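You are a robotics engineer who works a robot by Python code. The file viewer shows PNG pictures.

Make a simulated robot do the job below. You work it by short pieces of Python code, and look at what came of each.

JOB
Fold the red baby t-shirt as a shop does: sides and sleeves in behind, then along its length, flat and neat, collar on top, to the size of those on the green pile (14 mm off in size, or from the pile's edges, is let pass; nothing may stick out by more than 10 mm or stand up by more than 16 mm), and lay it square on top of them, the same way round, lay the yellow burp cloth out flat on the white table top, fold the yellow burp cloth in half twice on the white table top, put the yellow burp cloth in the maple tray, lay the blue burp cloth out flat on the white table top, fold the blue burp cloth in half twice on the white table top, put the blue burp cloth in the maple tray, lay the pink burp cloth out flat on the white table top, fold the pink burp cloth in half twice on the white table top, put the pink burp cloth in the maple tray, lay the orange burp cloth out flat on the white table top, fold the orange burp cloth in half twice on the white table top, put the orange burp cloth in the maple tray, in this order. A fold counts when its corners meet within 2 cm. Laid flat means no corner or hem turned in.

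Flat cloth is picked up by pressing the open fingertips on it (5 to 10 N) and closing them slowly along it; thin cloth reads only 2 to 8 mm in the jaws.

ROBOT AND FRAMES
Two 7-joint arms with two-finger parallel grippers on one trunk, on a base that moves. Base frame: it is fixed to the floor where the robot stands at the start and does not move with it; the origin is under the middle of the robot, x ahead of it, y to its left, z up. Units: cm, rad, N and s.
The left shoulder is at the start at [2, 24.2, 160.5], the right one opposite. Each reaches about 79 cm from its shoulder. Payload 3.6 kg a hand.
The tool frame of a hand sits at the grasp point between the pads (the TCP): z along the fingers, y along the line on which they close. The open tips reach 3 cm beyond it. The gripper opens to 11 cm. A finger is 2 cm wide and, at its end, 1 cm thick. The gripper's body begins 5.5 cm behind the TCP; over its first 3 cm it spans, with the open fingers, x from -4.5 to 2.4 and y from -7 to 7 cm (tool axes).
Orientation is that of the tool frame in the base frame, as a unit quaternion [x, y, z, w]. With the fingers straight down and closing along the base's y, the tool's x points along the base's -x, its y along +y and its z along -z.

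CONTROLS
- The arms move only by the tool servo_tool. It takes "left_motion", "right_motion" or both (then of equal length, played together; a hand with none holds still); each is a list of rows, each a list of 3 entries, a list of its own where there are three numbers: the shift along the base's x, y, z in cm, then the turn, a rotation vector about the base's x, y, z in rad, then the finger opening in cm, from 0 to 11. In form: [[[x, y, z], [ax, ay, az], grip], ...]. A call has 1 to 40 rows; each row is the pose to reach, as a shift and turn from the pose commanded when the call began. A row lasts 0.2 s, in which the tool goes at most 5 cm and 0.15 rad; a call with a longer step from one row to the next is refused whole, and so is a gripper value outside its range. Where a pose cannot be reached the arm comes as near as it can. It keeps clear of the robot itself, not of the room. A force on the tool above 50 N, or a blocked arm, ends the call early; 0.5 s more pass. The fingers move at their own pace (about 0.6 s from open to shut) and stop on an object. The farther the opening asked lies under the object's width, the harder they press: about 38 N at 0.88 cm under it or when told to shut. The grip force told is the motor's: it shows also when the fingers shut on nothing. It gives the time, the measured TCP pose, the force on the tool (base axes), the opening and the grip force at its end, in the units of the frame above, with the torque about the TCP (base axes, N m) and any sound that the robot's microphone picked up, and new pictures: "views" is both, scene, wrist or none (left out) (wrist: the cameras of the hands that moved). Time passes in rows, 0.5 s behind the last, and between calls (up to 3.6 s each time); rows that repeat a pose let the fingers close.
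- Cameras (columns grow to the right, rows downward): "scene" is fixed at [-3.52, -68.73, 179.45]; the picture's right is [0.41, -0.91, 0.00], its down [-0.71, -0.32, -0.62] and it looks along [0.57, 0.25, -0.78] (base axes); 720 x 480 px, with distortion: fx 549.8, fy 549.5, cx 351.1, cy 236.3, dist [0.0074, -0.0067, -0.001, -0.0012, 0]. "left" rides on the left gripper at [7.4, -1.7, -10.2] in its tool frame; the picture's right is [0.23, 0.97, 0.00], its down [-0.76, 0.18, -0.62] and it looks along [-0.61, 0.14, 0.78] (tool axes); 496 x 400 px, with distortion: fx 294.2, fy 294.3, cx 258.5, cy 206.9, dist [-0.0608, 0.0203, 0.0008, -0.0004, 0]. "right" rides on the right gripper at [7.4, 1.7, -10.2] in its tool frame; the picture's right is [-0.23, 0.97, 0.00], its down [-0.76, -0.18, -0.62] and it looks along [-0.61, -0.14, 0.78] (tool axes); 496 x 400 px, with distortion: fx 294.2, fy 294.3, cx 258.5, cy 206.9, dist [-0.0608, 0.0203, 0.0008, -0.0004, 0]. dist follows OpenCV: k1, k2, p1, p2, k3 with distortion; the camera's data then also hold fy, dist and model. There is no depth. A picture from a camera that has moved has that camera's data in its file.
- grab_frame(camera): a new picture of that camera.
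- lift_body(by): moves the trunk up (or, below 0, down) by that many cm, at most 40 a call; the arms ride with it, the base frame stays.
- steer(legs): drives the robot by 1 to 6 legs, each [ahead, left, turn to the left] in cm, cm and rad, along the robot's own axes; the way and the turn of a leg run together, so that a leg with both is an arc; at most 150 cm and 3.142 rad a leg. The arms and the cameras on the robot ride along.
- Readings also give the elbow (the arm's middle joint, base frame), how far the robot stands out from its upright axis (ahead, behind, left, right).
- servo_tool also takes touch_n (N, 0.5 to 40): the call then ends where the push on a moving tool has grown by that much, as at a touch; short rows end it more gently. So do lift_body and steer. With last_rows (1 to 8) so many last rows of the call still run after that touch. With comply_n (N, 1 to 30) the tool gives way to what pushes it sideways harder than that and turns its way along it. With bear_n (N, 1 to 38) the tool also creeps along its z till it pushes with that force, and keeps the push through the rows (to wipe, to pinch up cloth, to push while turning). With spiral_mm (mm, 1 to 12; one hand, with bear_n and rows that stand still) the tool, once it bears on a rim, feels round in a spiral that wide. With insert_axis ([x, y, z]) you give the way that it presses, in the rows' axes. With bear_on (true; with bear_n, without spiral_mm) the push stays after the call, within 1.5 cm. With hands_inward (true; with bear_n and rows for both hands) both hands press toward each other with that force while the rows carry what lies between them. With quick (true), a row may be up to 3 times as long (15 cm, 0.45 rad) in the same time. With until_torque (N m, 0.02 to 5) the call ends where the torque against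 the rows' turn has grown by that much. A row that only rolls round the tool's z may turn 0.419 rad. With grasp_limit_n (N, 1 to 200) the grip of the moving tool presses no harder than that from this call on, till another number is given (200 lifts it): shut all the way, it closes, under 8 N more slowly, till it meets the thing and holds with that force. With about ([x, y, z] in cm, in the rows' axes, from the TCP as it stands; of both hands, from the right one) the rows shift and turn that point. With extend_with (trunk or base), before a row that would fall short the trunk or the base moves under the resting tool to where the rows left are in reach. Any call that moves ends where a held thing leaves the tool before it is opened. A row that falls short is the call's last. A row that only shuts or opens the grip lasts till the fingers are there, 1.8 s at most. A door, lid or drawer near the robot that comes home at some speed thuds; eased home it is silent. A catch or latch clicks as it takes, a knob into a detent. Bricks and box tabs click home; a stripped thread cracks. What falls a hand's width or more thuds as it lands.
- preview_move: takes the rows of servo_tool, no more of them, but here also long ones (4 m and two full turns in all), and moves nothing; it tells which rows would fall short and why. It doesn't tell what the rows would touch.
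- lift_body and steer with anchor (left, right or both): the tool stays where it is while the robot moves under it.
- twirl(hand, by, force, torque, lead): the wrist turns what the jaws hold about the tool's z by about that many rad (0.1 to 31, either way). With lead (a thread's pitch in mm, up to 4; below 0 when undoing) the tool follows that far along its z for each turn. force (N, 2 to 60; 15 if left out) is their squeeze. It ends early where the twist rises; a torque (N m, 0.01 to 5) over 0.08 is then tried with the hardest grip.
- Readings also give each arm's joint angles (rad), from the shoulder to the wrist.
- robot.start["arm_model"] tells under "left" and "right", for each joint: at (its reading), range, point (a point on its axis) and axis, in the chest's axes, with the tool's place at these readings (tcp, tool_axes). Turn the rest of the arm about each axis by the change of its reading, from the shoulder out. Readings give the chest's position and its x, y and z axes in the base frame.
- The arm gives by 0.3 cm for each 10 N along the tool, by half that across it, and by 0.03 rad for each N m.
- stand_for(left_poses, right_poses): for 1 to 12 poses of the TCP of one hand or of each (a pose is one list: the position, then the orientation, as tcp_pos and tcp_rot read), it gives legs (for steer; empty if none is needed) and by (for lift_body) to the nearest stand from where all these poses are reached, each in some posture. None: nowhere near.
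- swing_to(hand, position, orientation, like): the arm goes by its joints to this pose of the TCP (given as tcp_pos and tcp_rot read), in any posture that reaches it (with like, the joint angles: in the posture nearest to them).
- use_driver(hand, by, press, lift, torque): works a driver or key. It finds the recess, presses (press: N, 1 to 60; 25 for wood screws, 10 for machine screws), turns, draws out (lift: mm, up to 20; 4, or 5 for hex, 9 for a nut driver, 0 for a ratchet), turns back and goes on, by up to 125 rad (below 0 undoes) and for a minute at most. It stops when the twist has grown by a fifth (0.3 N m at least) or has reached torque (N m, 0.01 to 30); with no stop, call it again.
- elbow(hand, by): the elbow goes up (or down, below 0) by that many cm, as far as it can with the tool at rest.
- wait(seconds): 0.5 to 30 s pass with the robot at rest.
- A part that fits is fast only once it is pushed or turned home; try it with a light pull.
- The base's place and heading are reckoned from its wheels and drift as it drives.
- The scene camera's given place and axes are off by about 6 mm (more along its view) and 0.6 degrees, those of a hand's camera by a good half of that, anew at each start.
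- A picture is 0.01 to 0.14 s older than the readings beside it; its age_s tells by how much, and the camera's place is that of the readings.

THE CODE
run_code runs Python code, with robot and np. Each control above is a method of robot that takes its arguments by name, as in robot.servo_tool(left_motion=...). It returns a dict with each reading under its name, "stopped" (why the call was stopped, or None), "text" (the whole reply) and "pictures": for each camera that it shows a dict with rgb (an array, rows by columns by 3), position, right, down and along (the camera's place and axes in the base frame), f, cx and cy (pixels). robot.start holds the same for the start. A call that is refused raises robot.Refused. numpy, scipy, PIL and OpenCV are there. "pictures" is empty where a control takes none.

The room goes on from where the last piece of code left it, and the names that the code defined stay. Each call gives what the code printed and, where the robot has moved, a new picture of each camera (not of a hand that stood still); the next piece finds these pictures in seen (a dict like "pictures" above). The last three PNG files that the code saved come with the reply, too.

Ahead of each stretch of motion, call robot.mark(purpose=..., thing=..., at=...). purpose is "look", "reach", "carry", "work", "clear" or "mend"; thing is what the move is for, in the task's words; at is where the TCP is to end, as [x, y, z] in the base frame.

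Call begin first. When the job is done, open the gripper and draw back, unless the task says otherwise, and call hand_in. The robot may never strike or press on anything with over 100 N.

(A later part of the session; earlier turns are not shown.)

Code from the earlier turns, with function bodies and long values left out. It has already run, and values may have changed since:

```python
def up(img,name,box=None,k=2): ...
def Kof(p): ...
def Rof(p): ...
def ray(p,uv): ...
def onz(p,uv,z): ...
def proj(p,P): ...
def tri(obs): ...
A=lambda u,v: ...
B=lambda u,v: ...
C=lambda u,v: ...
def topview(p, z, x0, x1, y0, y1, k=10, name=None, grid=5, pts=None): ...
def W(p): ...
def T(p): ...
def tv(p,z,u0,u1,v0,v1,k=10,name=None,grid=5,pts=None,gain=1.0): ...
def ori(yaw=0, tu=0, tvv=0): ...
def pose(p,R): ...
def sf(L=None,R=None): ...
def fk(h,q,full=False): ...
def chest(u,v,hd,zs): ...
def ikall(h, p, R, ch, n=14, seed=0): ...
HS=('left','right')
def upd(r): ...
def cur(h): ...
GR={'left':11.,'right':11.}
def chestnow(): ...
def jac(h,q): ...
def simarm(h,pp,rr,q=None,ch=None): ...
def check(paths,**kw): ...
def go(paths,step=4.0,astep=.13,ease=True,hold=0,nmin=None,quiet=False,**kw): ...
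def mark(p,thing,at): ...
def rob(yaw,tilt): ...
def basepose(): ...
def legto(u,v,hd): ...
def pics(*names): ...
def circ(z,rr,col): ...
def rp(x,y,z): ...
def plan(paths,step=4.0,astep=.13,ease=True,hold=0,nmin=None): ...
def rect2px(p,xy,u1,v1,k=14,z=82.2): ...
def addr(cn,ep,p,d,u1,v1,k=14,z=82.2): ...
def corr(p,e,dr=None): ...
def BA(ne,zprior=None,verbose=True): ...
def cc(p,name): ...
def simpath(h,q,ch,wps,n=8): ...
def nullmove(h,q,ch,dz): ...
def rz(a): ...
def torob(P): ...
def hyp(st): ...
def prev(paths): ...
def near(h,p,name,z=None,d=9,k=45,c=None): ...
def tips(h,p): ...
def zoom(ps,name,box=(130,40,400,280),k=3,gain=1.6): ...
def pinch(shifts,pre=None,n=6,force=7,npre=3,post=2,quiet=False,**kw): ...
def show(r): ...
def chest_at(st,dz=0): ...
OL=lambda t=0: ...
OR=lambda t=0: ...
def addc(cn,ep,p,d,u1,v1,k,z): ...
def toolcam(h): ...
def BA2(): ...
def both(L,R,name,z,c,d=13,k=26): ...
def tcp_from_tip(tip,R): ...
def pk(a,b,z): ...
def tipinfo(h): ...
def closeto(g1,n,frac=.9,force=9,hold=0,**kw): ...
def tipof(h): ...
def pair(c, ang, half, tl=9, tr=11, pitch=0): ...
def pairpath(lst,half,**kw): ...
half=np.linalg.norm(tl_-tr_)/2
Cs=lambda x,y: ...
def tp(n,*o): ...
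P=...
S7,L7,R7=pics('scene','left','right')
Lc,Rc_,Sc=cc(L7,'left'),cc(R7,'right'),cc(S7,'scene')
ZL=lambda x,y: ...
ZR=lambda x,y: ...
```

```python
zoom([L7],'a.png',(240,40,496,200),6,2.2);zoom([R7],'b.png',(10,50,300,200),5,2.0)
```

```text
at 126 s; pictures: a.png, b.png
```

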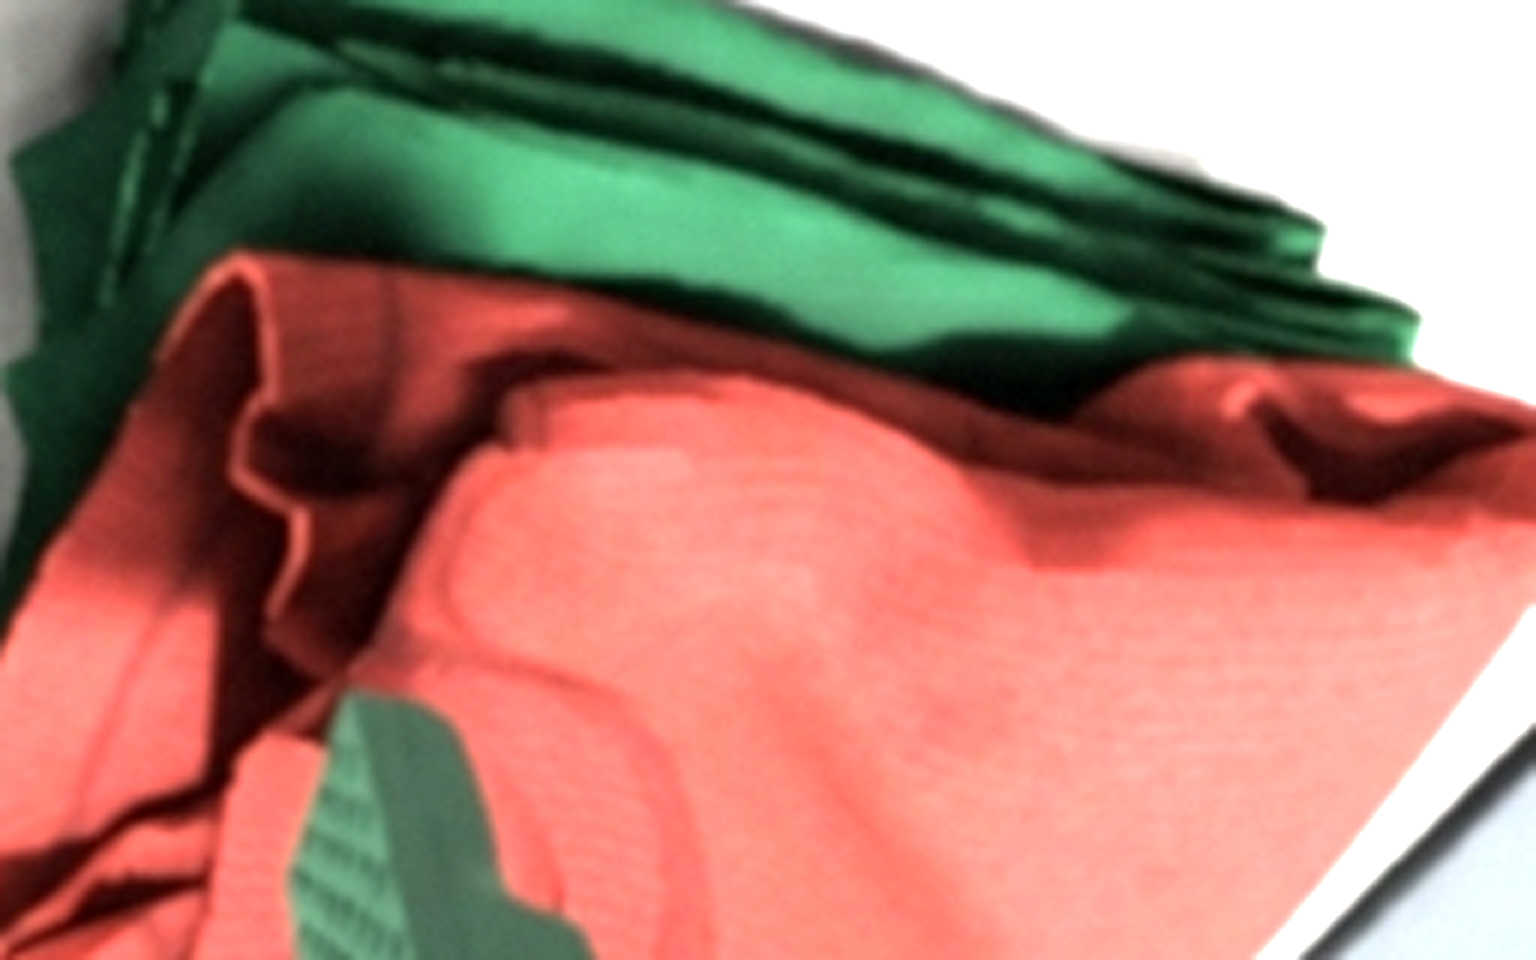

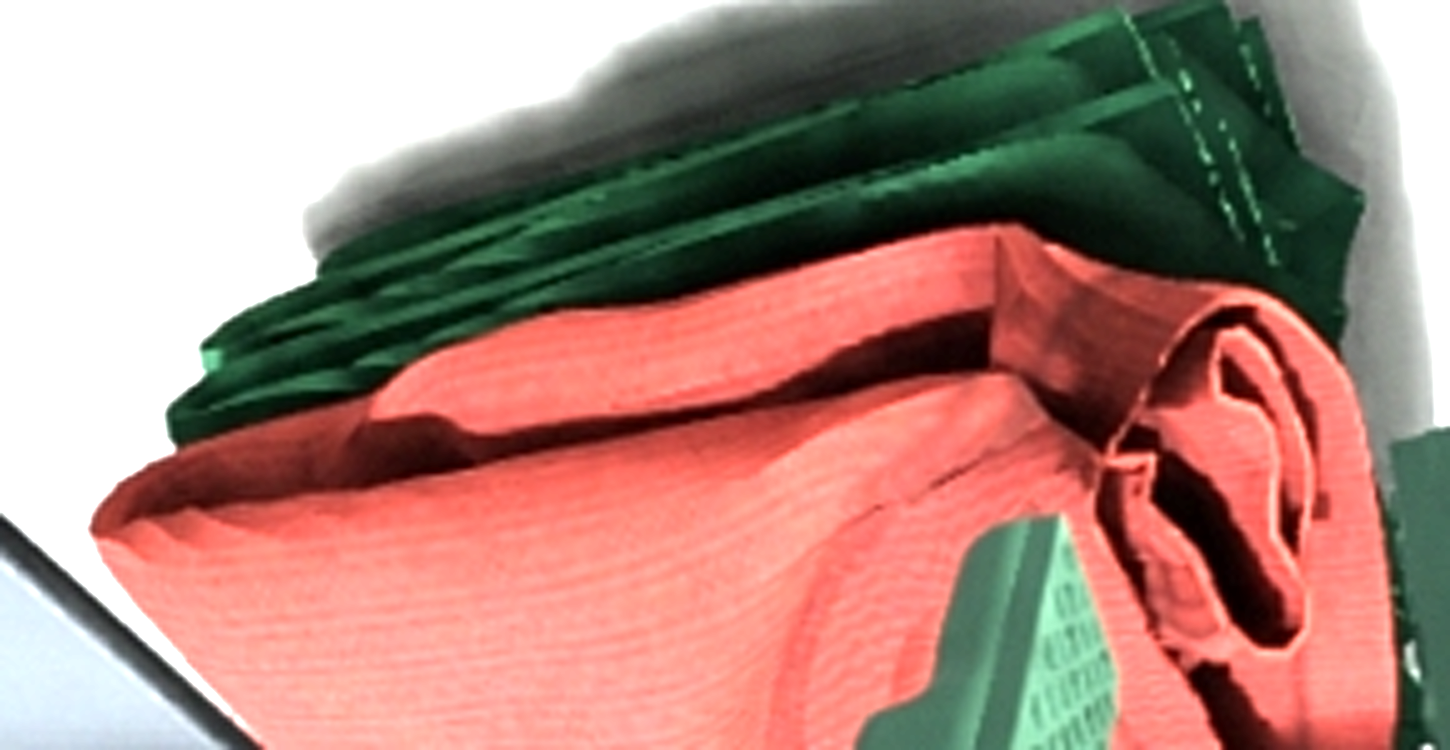

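```python
mark('mend','red baby t-shirt',[77.8,-6.3,90.4])
P=pairpath([([72.9,-9.0,90.6],-90,3),([72.9,-9.6,87.5],-90,3),([72.9,-6.6,87.3],-90,0)],4.4,tl=11,tr=12)
for h in HS: P[h]=[(a[0],a[1],.4) for a in P[h]]
check(P,step=[2,1.2,.6])
r=go(P,step=[2,1.2,.6],ease=False)
def pilepics(z=87.6):
    global S7,L7,R7,Lc,Rc_,Sc
    S7,L7,R7=pics('scene','left','right');Lc,Rc_,Sc=cc(L7,'left'),cc(R7,'right'),cc(S7,'scene')
    zoom([L7,R7],'b.png',(0,0,496,290),2,1.8);up(S7['rgb'],'c.png',(310,240,470,380),6);tv(Sc,z,60,88,-28,2,28,'a.png',grid=2,gain=1.4)
pilepics()
```

```text
12 rows: every row is in reach
  left q_end [ 0.51  0.29 -1.07  1.17  1.25 -1.55 -1.41] elbow end [ 73.47  18.81 120.23] max v 23.3 min z 120.2 err 0.0
  right q_end [ 0.6   0.04 -1.68  1.29  0.8  -1.33  1.38] elbow end [ 46.75 -26.91 120.25] max v -25.9 min z 120.2 err 0.0
t=128.9 stopped: None
  left [77.91 -6.75 90.25] z [-0.19 -0.   -0.98] F [ 0.22  0.54 -0.4 ] op 0.32 0.0 elb [ 73.1   18.76 120.32] q [ 0.51  0.28 -1.07  1.17  1.25 -1.54 -1.42]
  right [67.89 -6.42 90.16] z [ 0.2   0.   -0.98] F [-0.1 -0.2 -0.4] op 0.43 0.1 elb [ 46.96 -26.63 120.38] q [ 0.59  0.02 -1.68  1.27  0.81 -1.33  1.37]
at 129 s; pictures: scene, right, left, b.png, c.png, a.png
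```

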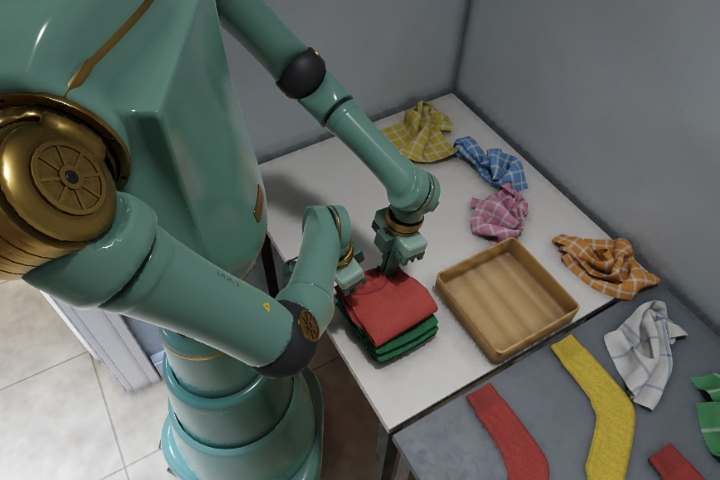

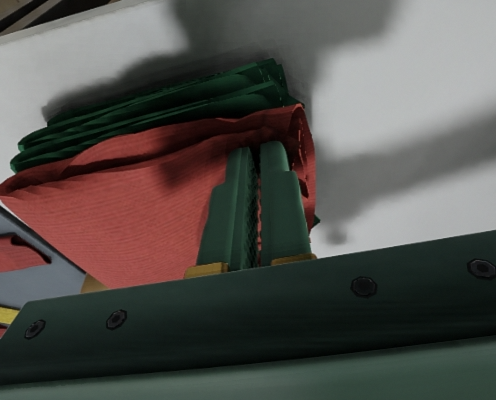

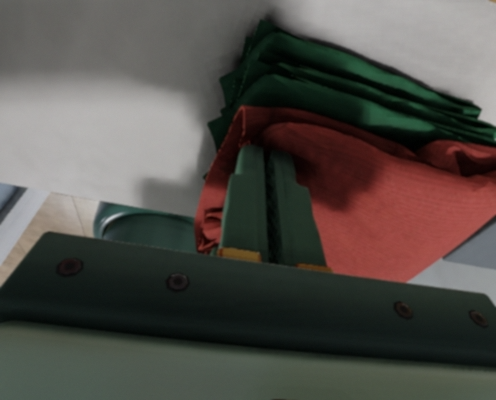

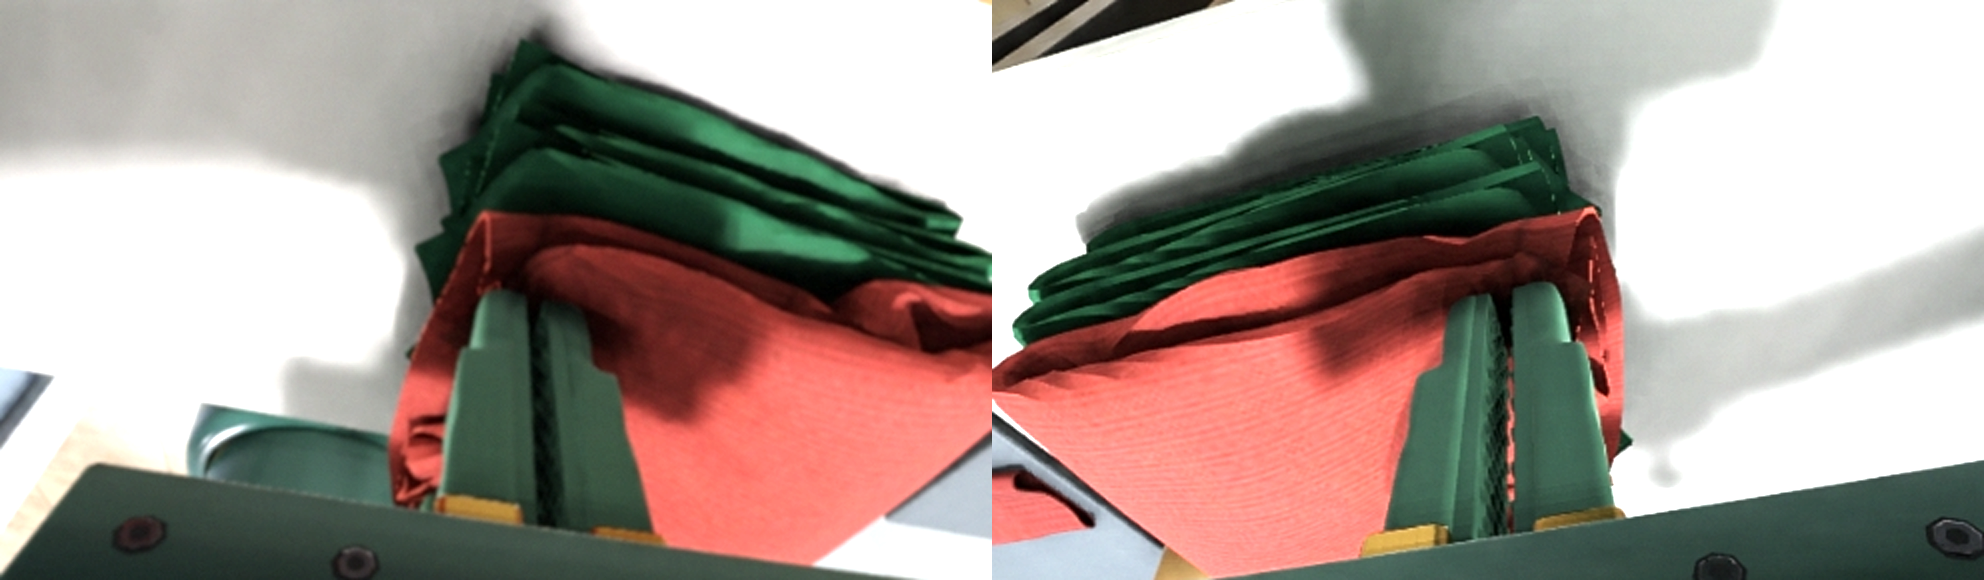

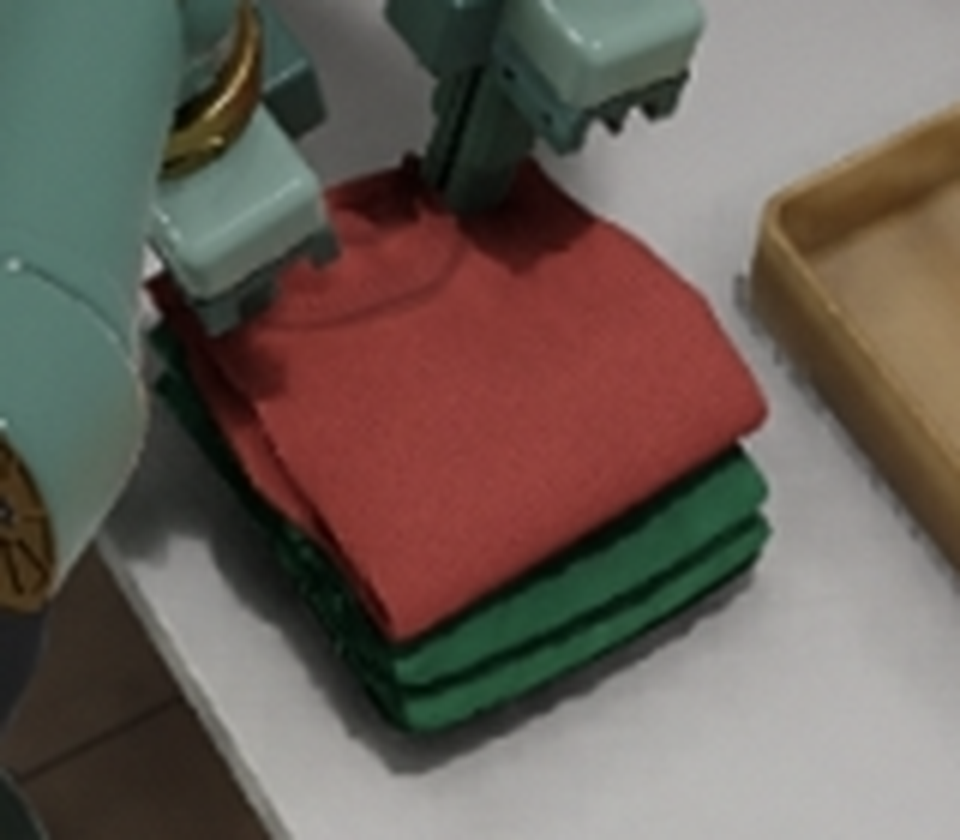

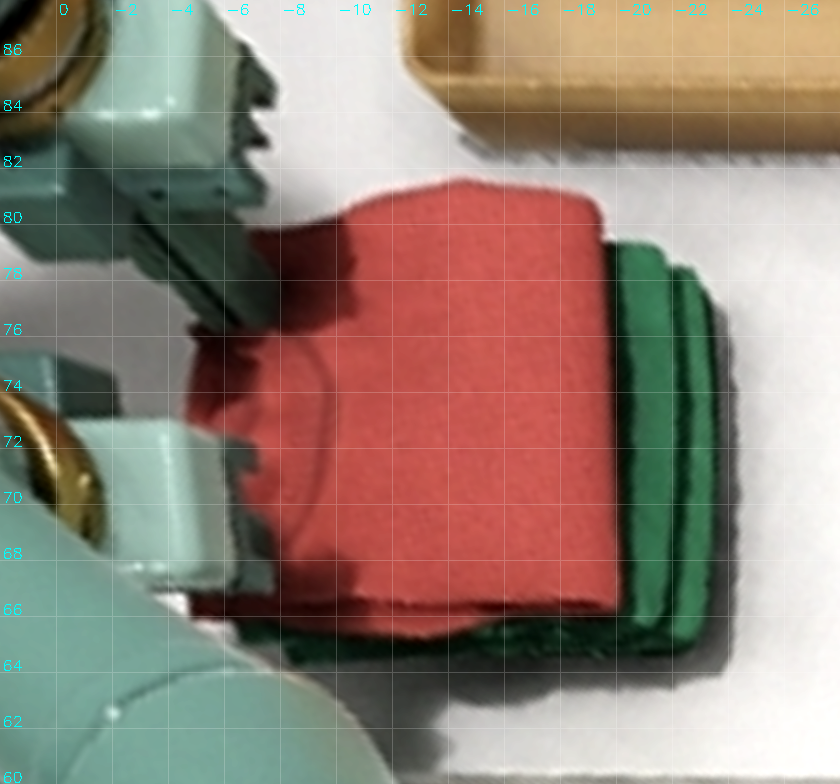

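```python
P=pairpath([([72.9,-3.9,87.1],-90,-2),([72.9,-4.6,91.5],-90,0)],4.4,tl=11,tr=12)
for h in HS: P[h]=[(a[0],a[1],g) for a,g in zip(P[h],(.4,5.2))]
r=go(P,step=[.6,1.5],ease=False)
pilepics()
zoom([L7,R7],'b.png',(130,40,400,280),3,2.0)
```

```text
t=131.2 stopped: None
  left [77.86 -4.46 94.36] z [-0.19  0.   -0.98] F [-0.39  0.7  -0.5 ] op 5.16 0.1 elb [ 74.84  22.43 120.89] q [ 0.5   0.42 -1.06  1.42  1.34 -1.69 -1.28]
  right [68.1  -4.86 94.41] z [ 0.21 -0.   -0.98] F [-0.65  0.88  1.1 ] op 5.25 0.0 elb [ 47.29 -27.16 120.67] q [ 0.61  0.03 -1.65  1.43  0.86 -1.51  1.47]
at 131 s; pictures: scene, right, left, c.png, a.png, b.png
```

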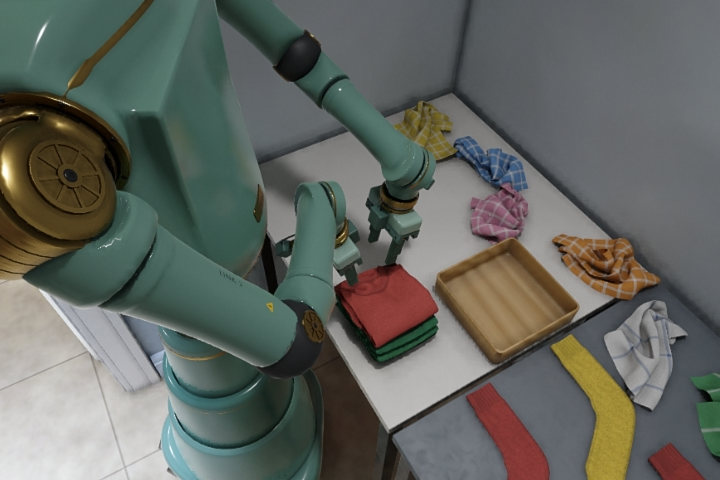

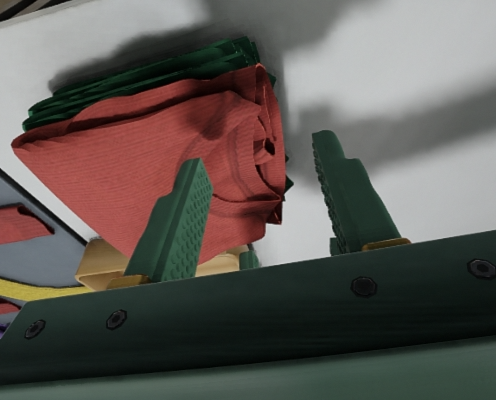

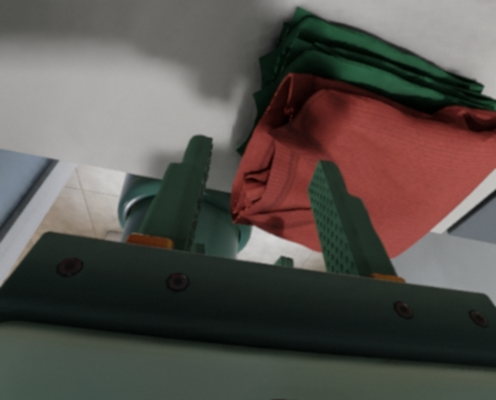

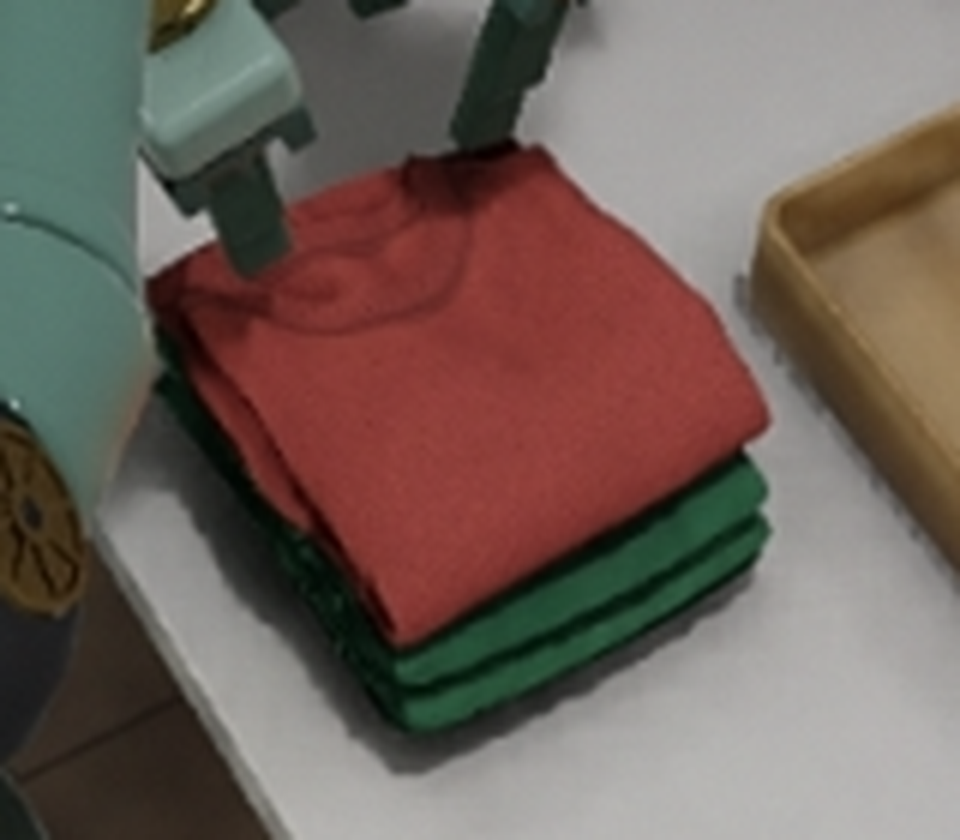

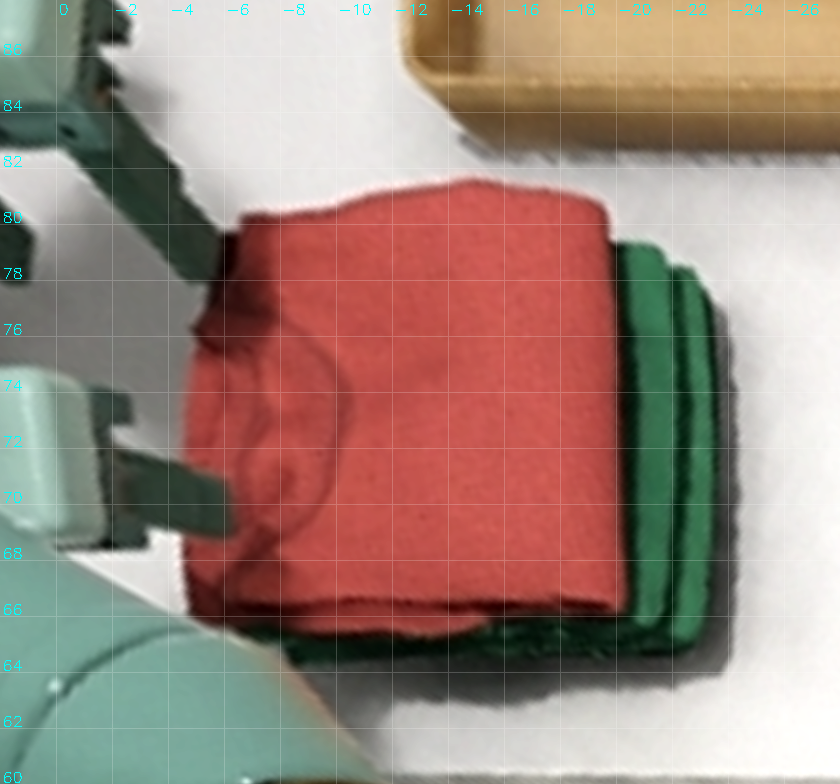

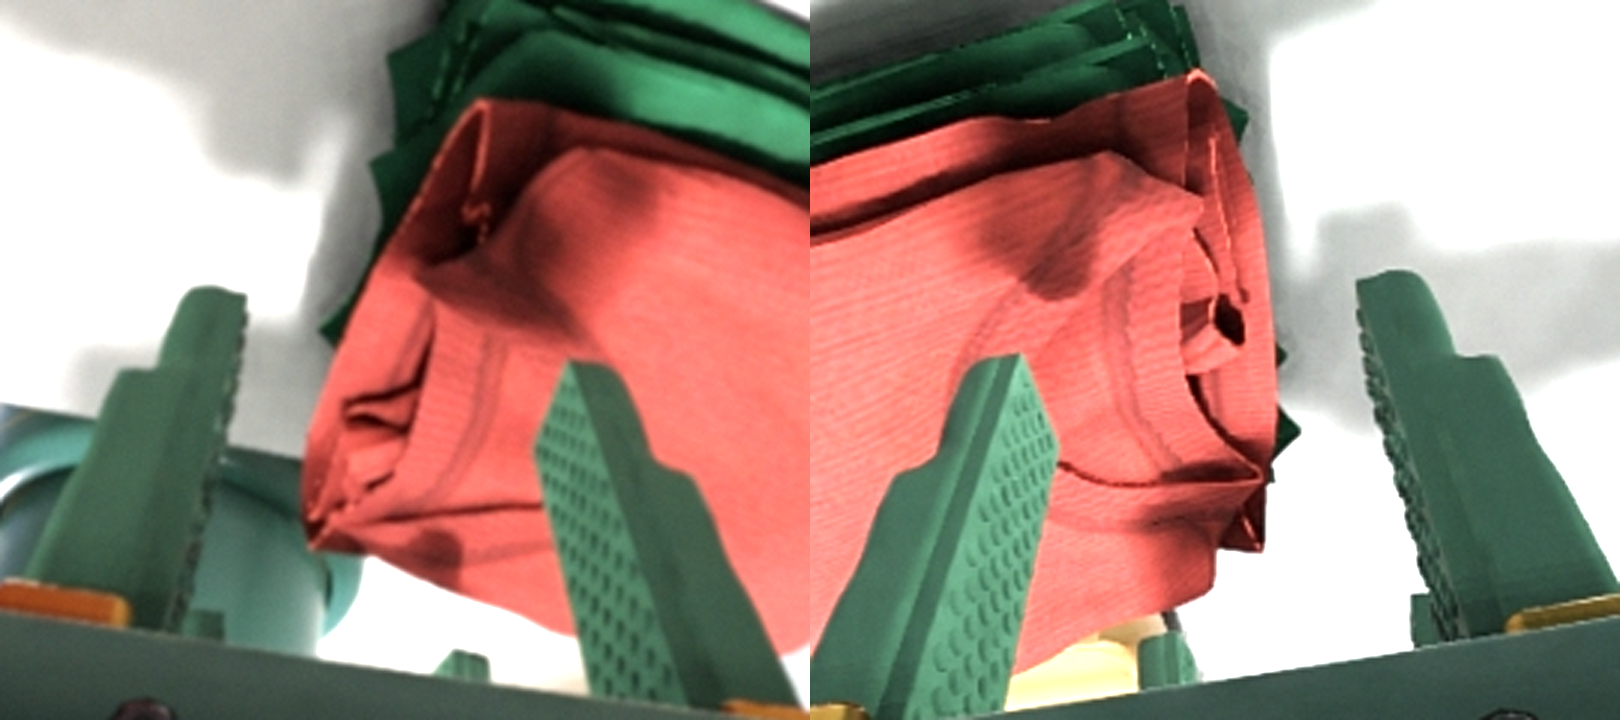

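```python
Z3=lambda x,y:(130+((x if x<810 else x-810)+.5)/3-.5,40+(y+.5)/3-.5)
tp('neck far',(Lc,Z3(412,270)),(Rc_,Z3(1262,478)))
tp('neck near',(Lc,Z3(325,520)),(Rc_,Z3(1200,203)))
tp('hem far',(Lc,Z3(480,100)),(Rc_,Z3(1262,550)))
tp('hem near',(Lc,Z3(310,548)),(Rc_,Z3(1197,70)))
tp('green neck far',(Lc,Z3(372,160)),(Rc_,Z3(1300,430)))
tp('green neck near',(Lc,Z3(320,330)),(Rc_,Z3(1247,118)))
tp('far shoulder',(Lc,Z3(575,148)),(Rc_,Z3(1215,590)))
tp('fold near',(Sc,Cs(398,645)),(Rc_,(11,146)))
tp('green fold near',(Sc,Cs(405,682)),(Rc_,(22,126)))
print('fold far',T(onz(Sc,Cs(772,420),87.9)),'fold mid',T(onz(Sc,Cs(590,548),86.8)),'green fold mid',T(onz(Sc,Cs(600,595),83.7)))
```

```text
neck far [76.47 -4.87 87.16] [0.01, 0.01]
neck near [68.02 -4.57 87.36] [0.07, 0.07]
hem far [80.15 -5.35 86.75] [0.1, 0.1]
hem near [65.82 -4.27 86.72] [0.11, 0.11]
green neck far [77.45 -3.69 84.76] [0.01, 0.01]
green neck near [69.71 -3.55 81.24] [0.01, 0.01]
far shoulder [80.21 -6.97 87.88] [0.01, 0.01]
fold near [ 66.35 -20.16  87.55] [0.11, 0.11]
green fold near [ 66.4  -20.5   85.44] [0.0, 0.0]
fold far [ 80.64 -19.61  87.9 ] fold mid [ 73.46 -20.06  86.8 ] green fold mid [ 73.97 -20.36  83.7 ]
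at 131 s; pictures: none, as the robot has not moved
```

```python
mark('look','red baby t-shirt',[68,-21,103])
P={'left':[([78,-3,102],rz(-90)*ori(-90,0,-5),9)],'right':[([67,-21,103],rz(-90)*ori(90,0,3),11)]}
check(P)
r=go(P,step=3)
S7,L7,R7=pics('scene','left','right');Lc,Rc_,Sc=cc(L7,'left'),cc(R7,'right'),cc(S7,'scene')
print(T(Lc['position']),T(Rc_['position']))
both(L7,R7,'a.png',86.8,[73,-12],d=13,k=30)
```

```text
7 rows: every row is in reach
  left q_end [ 0.54  0.55 -1.07  1.78  1.42 -1.91 -0.98] elbow end [ 77.09  25.75 123.17] max v 25.7 min z 121.2 err 0.0
  right q_end [ 0.83  0.43 -1.49  1.77  1.35 -1.73  1.33] elbow end [ 44.48 -39.78 126.6 ] max v -28.1 min z 120.9 err 0.0
t=133.7 stopped: None
  left [ 78.06  -3.18 102.  ] z [-0.09  0.   -1.  ] F [ 0.75 -0.69 -0.7 ] op 9.02 0.0 elb [ 76.91  25.66 122.99] q [ 0.53  0.55 -1.06  1.77  1.42 -1.92 -0.98]
  right [ 66.79 -21.03 103.11] z [ 0.06  0.   -1.  ] F [ 0.3  0.1 -0.8] op 10.75 0.1 elb [ 44.52 -40.03 126.73] q [ 0.84  0.43 -1.49  1.78  1.35 -1.72  1.33]
[ 86.25  -1.18 111.42] [ 59.18 -19.37 112.61]
at 134 s; pictures: scene, right, left, a.png
```

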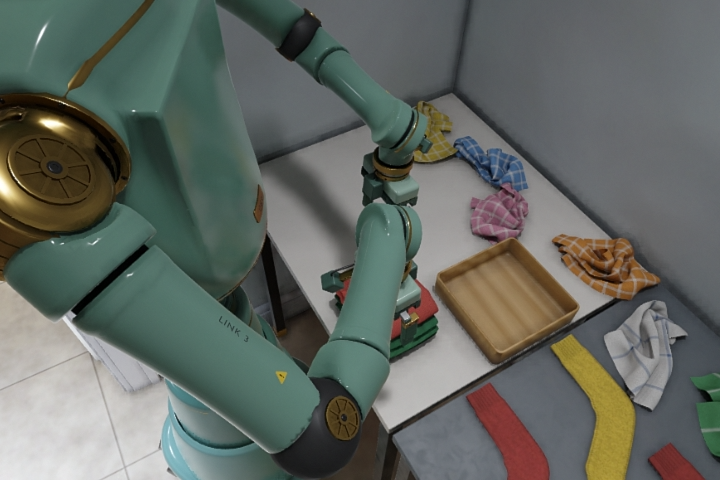

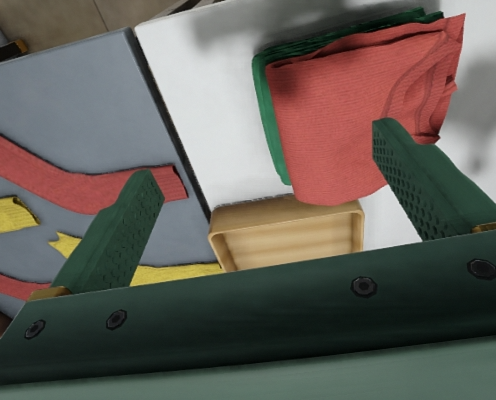

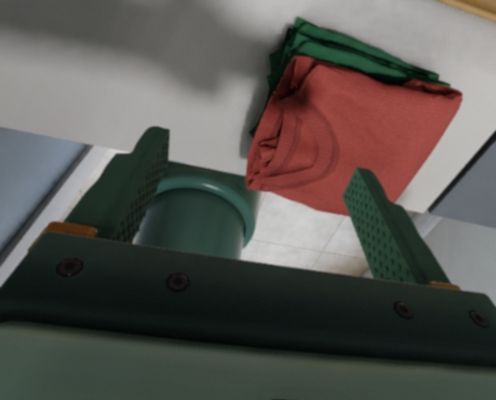

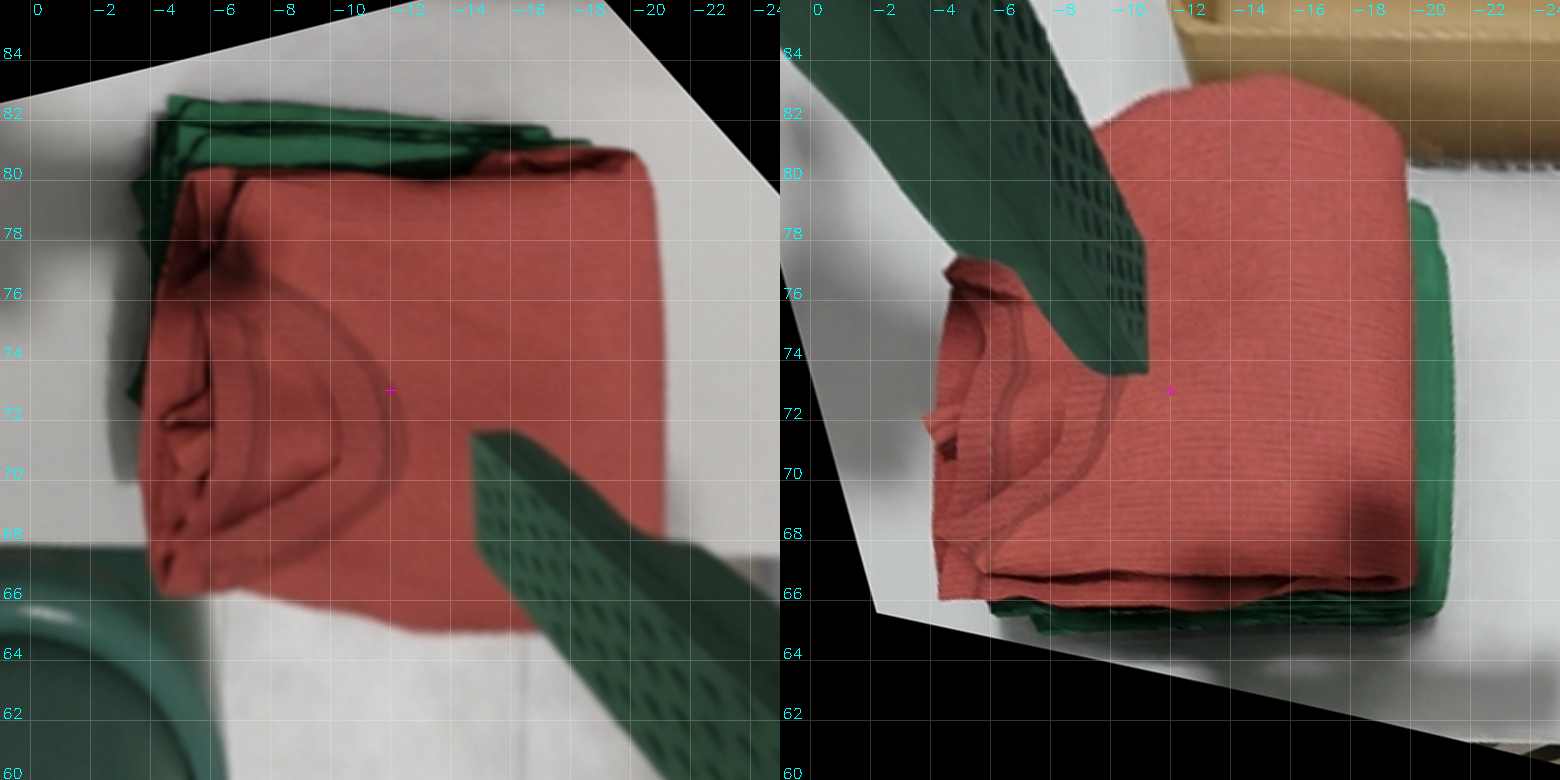

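```python
mark('mend','red baby t-shirt',[77.8,-5.6,88.8])
def pair2(cl,cr,ang,pitch,tl=10,tr=11,g=None):
    Rz_=rz(ang);oL=Rz_*ori(-90,pitch,-tl);oR=Rz_*ori(90,pitch,tr)
    return (tcp_from_tip(cl,oL),oL,g),(tcp_from_tip(cr,oR),oR,g)
def pp2(lst,**kw):
    w=[pair2(*a,**kw) if len(a)==4 else pair2(*a[:4],g=a[4],**kw) for a in lst];return {'left':[a[0] for a in w],'right':[a[1] for a in w]}
P=pp2([([77.3,-6.3,92],[68.4,-8,93],-90,8,5.2),([77.3,-6.3,88.8],[68.4,-5.9,88.8],-90,10,5.2)])
check(P,step=[3,1.5]);r=go(P,step=[3,1.5],quiet=True)
P=pp2([([77.3,-6.3,85.95],[68.4,-5.9,85.95],-90,10,5.2)])
r=go(P,step=.5,ease=False,touch_n=9,hold=2);tipinfo('left');tipinfo('right')
L7,R7=pics('left','right');zoom([L7,R7],'a.png',(130,30,400,260),3,2.2)
```

```text
11 rows: every row is in reach
  left q_end [ 0.41  0.41 -1.    1.38  1.21 -1.41 -1.48] elbow end [ 73.03  23.55 119.87] max v 25.4 min z 119.9 err 0.0
  right q_end [ 0.61 -0.08 -1.74  1.25  0.84 -1.59  1.56] elbow end [ 48.58 -24.   120.73] max v -24.0 min z 120.7 err 0.0
t=138.4 stopped: stopped in row 7 (right hand): the force on the tool changed by as much as was asked; the commanded pose now lies on the row's line, as far along as the tool got
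  > stopped in row 7 (right hand): the force on the tool changed by as much as was asked; the commanded pose now lies on the row's line, as far along as the tool got
  left [77.74 -5.98 89.55] z [-0.18 -0.17 -0.97] F [-0.02 -0.14  2.5 ] op 5.22 0.2 elb [ 72.69  22.34 119.98] q [ 0.42  0.37 -1.01  1.26  1.19 -1.33 -1.56]
  right [67.98 -5.24 89.3 ] z [ 0.19 -0.18 -0.97] F [-0.81  0.77  5.4 ] op 5.23 0.3 elb [ 48.76 -22.27 120.59] q [ 0.58 -0.12 -1.76  1.1   0.79 -1.47  1.5 ]
left pad low edges [[78.23, -9.08, 86.91], [76.26, -9.04, 87.26], [78.16, -3.93, 86.02], [76.19, -3.9, 86.38]]
right pad low edges [[67.62, -3.21, 85.75], [69.58, -3.19, 86.13], [67.51, -8.36, 86.68], [69.47, -8.33, 87.06]]
at 138 s; pictures: scene, right, left, a.png
```

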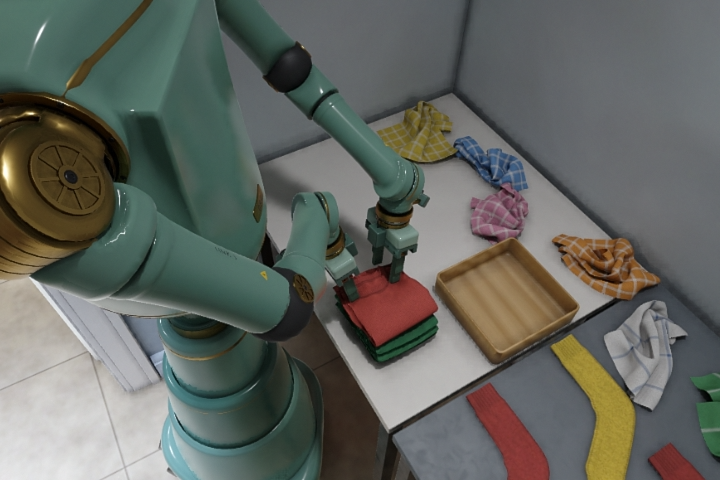

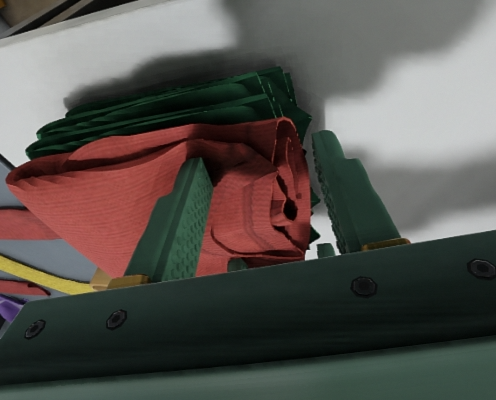

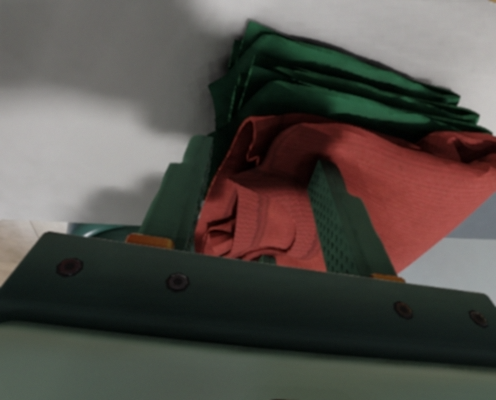

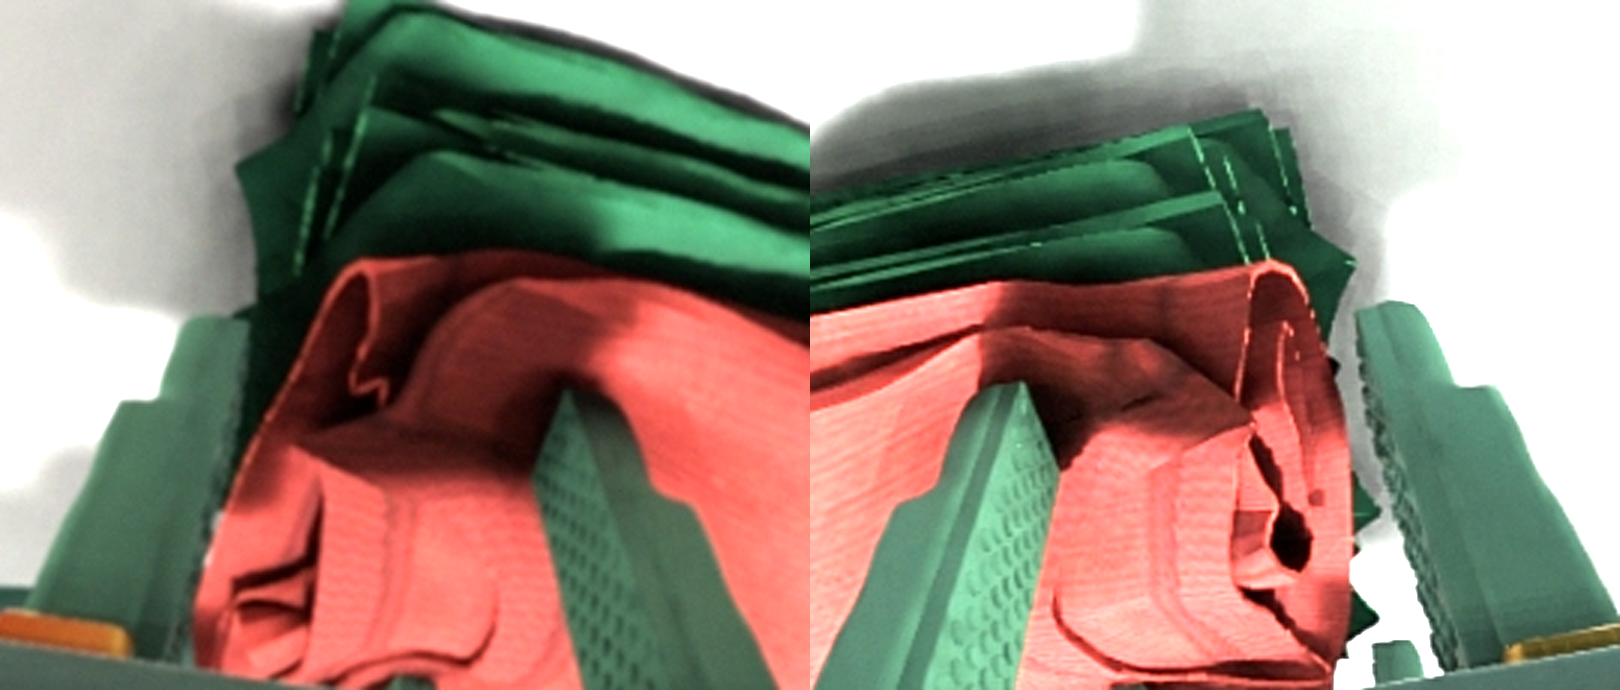

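```python
av=np.array([0,1.,0])
rows={}
for h in HS:
    rw=[]
    for i in range(1,5):
        g=5.2-1.5*i/4;rw.append([list(map(float,W(-av*.95*(5.2-g)/2+[0,0,(-.12*i/4 if h=='left' else 0.0)]))),[0,0,0],float(g)])
    rows[h+'_motion']=rw;GR[h]=3.7
r=upd(robot.servo_tool(**rows,views='none'));show(r);tipinfo('left');tipinfo('right')
r=closeto(2.4,4,force=7,bear_on=True);tipinfo('left');tipinfo('right')
L7,R7=pics('left','right');zoom([L7,R7],'a.png',(130,30,400,260),3,2.2)
```

```text
t=139.7 stopped: None
  left [77.92 -6.52 89.47] z [-0.18 -0.17 -0.97] F [-0.33  1.62  6.1 ] op 3.7 0.3 elb [ 72.58  21.43 119.68] q [ 0.43  0.35 -1.01  1.24  1.19 -1.32 -1.57]
  right [67.82 -5.9  89.33] z [ 0.19 -0.18 -0.97] F [0.68 0.26 4.4 ] op 3.67 0.5 elb [ 48.24 -23.25 120.46] q [ 0.59 -0.1  -1.76  1.13  0.79 -1.47  1.5 ]
left pad low edges [[78.4, -8.88, 86.7], [76.43, -8.84, 87.06], [78.34, -5.23, 86.07], [76.37, -5.2, 86.42]]
right pad low edges [[67.45, -4.63, 85.92], [69.41, -4.6, 86.3], [67.38, -8.25, 86.56], [69.34, -8.22, 86.94]]
t=140.7 stopped: None
  left [77.82 -7.08 89.54] z [-0.18 -0.17 -0.97] F [-1.53  1.23  8.2 ] op 2.41 0.5 elb [ 72.55  21.08 119.6 ] q [ 0.44  0.34 -1.02  1.22  1.19 -1.33 -1.57]
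  right [67.89 -6.52 89.39] z [ 0.19 -0.18 -0.96] F [-0.04  0.22  8.2 ] op 2.45 2.2 elb [ 48.32 -23.52 120.51] q [ 0.59 -0.09 -1.76  1.14  0.79 -1.48  1.5 ]
left pad low edges [[78.28, -8.8, 86.66], [76.32, -8.76, 87.02], [78.26, -6.43, 86.25], [76.29, -6.39, 86.6]]
right pad low edges [[67.52, -5.87, 86.08], [69.48, -5.85, 86.47], [67.46, -8.28, 86.53], [69.42, -8.26, 86.92]]
at 141 s; pictures: scene, right, left, a.png
```

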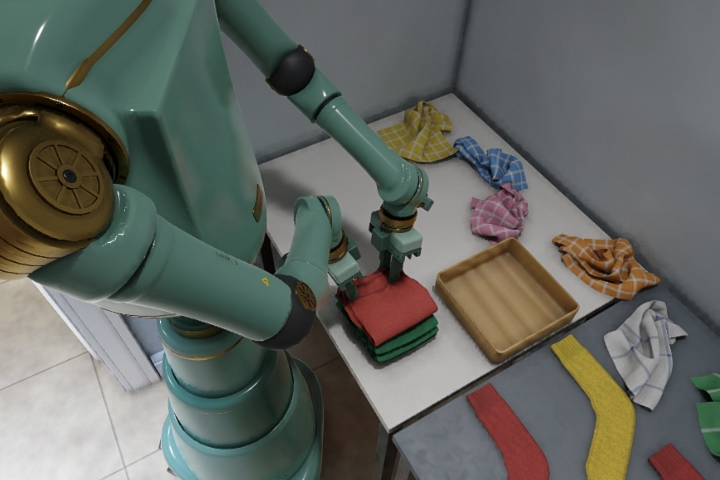

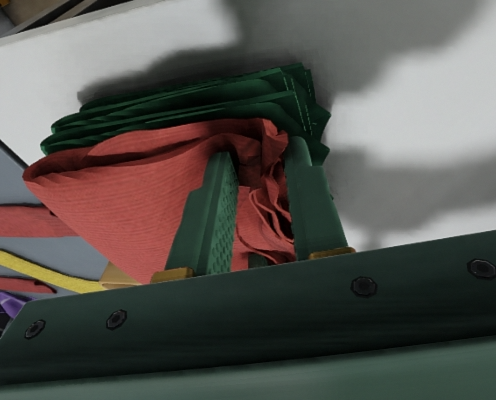

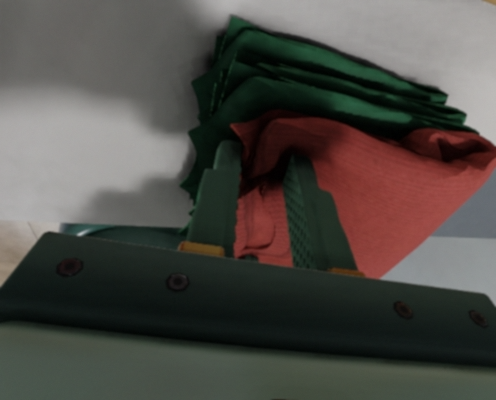

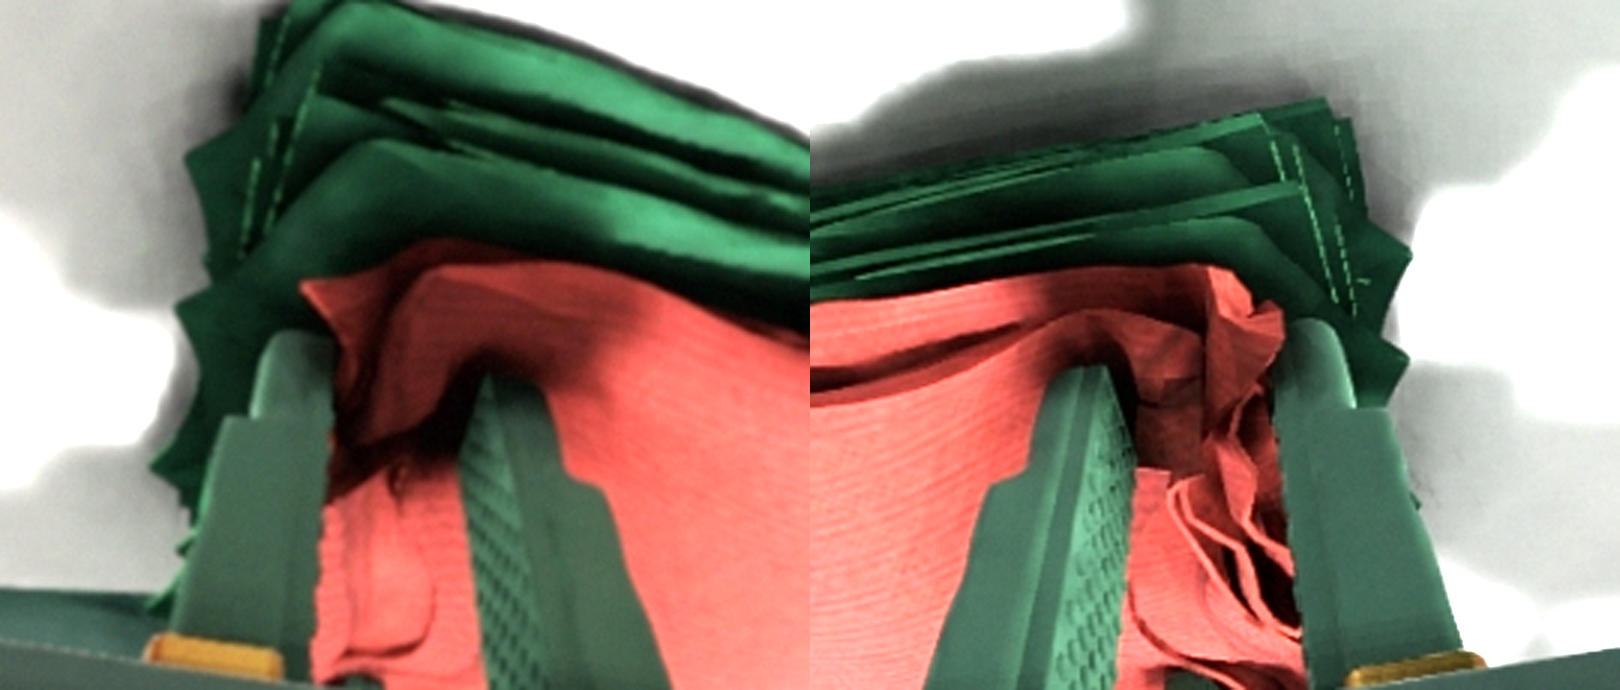

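```python
r=closeto(0,5,force=7,hold=2)
tl_,tr_=tipof('left'),tipof('right');print(tl_,tr_)
dv=(tl_[1]-tr_[1])/2;ul,ur=tl_[0],tr_[0]
def PP(v,z,pitch,g=None,spread=0,du=0): return ([ul+spread+du,v+dv,z],[ur-spread+du,v-dv,z],-90,pitch,g)
P=pp2([PP(-9.3,93,8),PP(-14,99,4),PP(-20,102.5,4)])
check(P,step=1.6);r=go(P,step=1.6)
pilepics();both(L7,R7,'a.png',87.5,[73,-15],d=14,k=24)
```

```text
t=147.1 stopped: None
  left [77.95 -7.69 89.66] z [-0.18 -0.17 -0.97] F [-0.67  1.74  5.4 ] op 0.77 9.7 elb [ 72.64  20.32 119.7 ] q [ 0.45  0.32 -1.02  1.21  1.19 -1.33 -1.56]
  right [67.99 -7.13 89.66] z [ 0.2  -0.17 -0.96] F [2.16 2.46 6.7 ] op 0.79 14.8 elb [ 47.83 -24.37 120.88] q [ 0.6  -0.06 -1.75  1.18  0.79 -1.48  1.5 ]
[77.42 -8.21 86.75] [68.58 -7.66 86.77]
16 rows: every row is in reach
  left q_end [ 0.78  0.08 -1.05  1.22  1.48 -1.89 -1.08] elbow end [ 75.99   9.7  125.29] max v 21.2 min z 119.9 err 0.0
  right q_end [ 0.84  0.41 -1.51  1.88  1.21 -1.79  1.47] elbow end [ 44.84 -39.38 126.67] max v -24.5 min z 120.8 err 0.0
t=150.9 stopped: None
  left [ 78.01 -20.26 105.31] z [-0.18 -0.07 -0.98] F [ 0.22  0.54 -0.2 ] op 0.66 5.2 elb [ 76.09   9.74 125.07] q [ 0.79  0.08 -1.06  1.21  1.48 -1.88 -1.09]
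  right [ 68.15 -19.54 105.29] z [ 0.18 -0.07 -0.98] F [0.  0.  1.1] op 0.69 11.9 elb [ 44.65 -39.25 126.55] q [ 0.82  0.41 -1.49  1.87  1.22 -1.8   1.47]
at 151 s; pictures: scene, right, left, b.png, c.png, a.png
```

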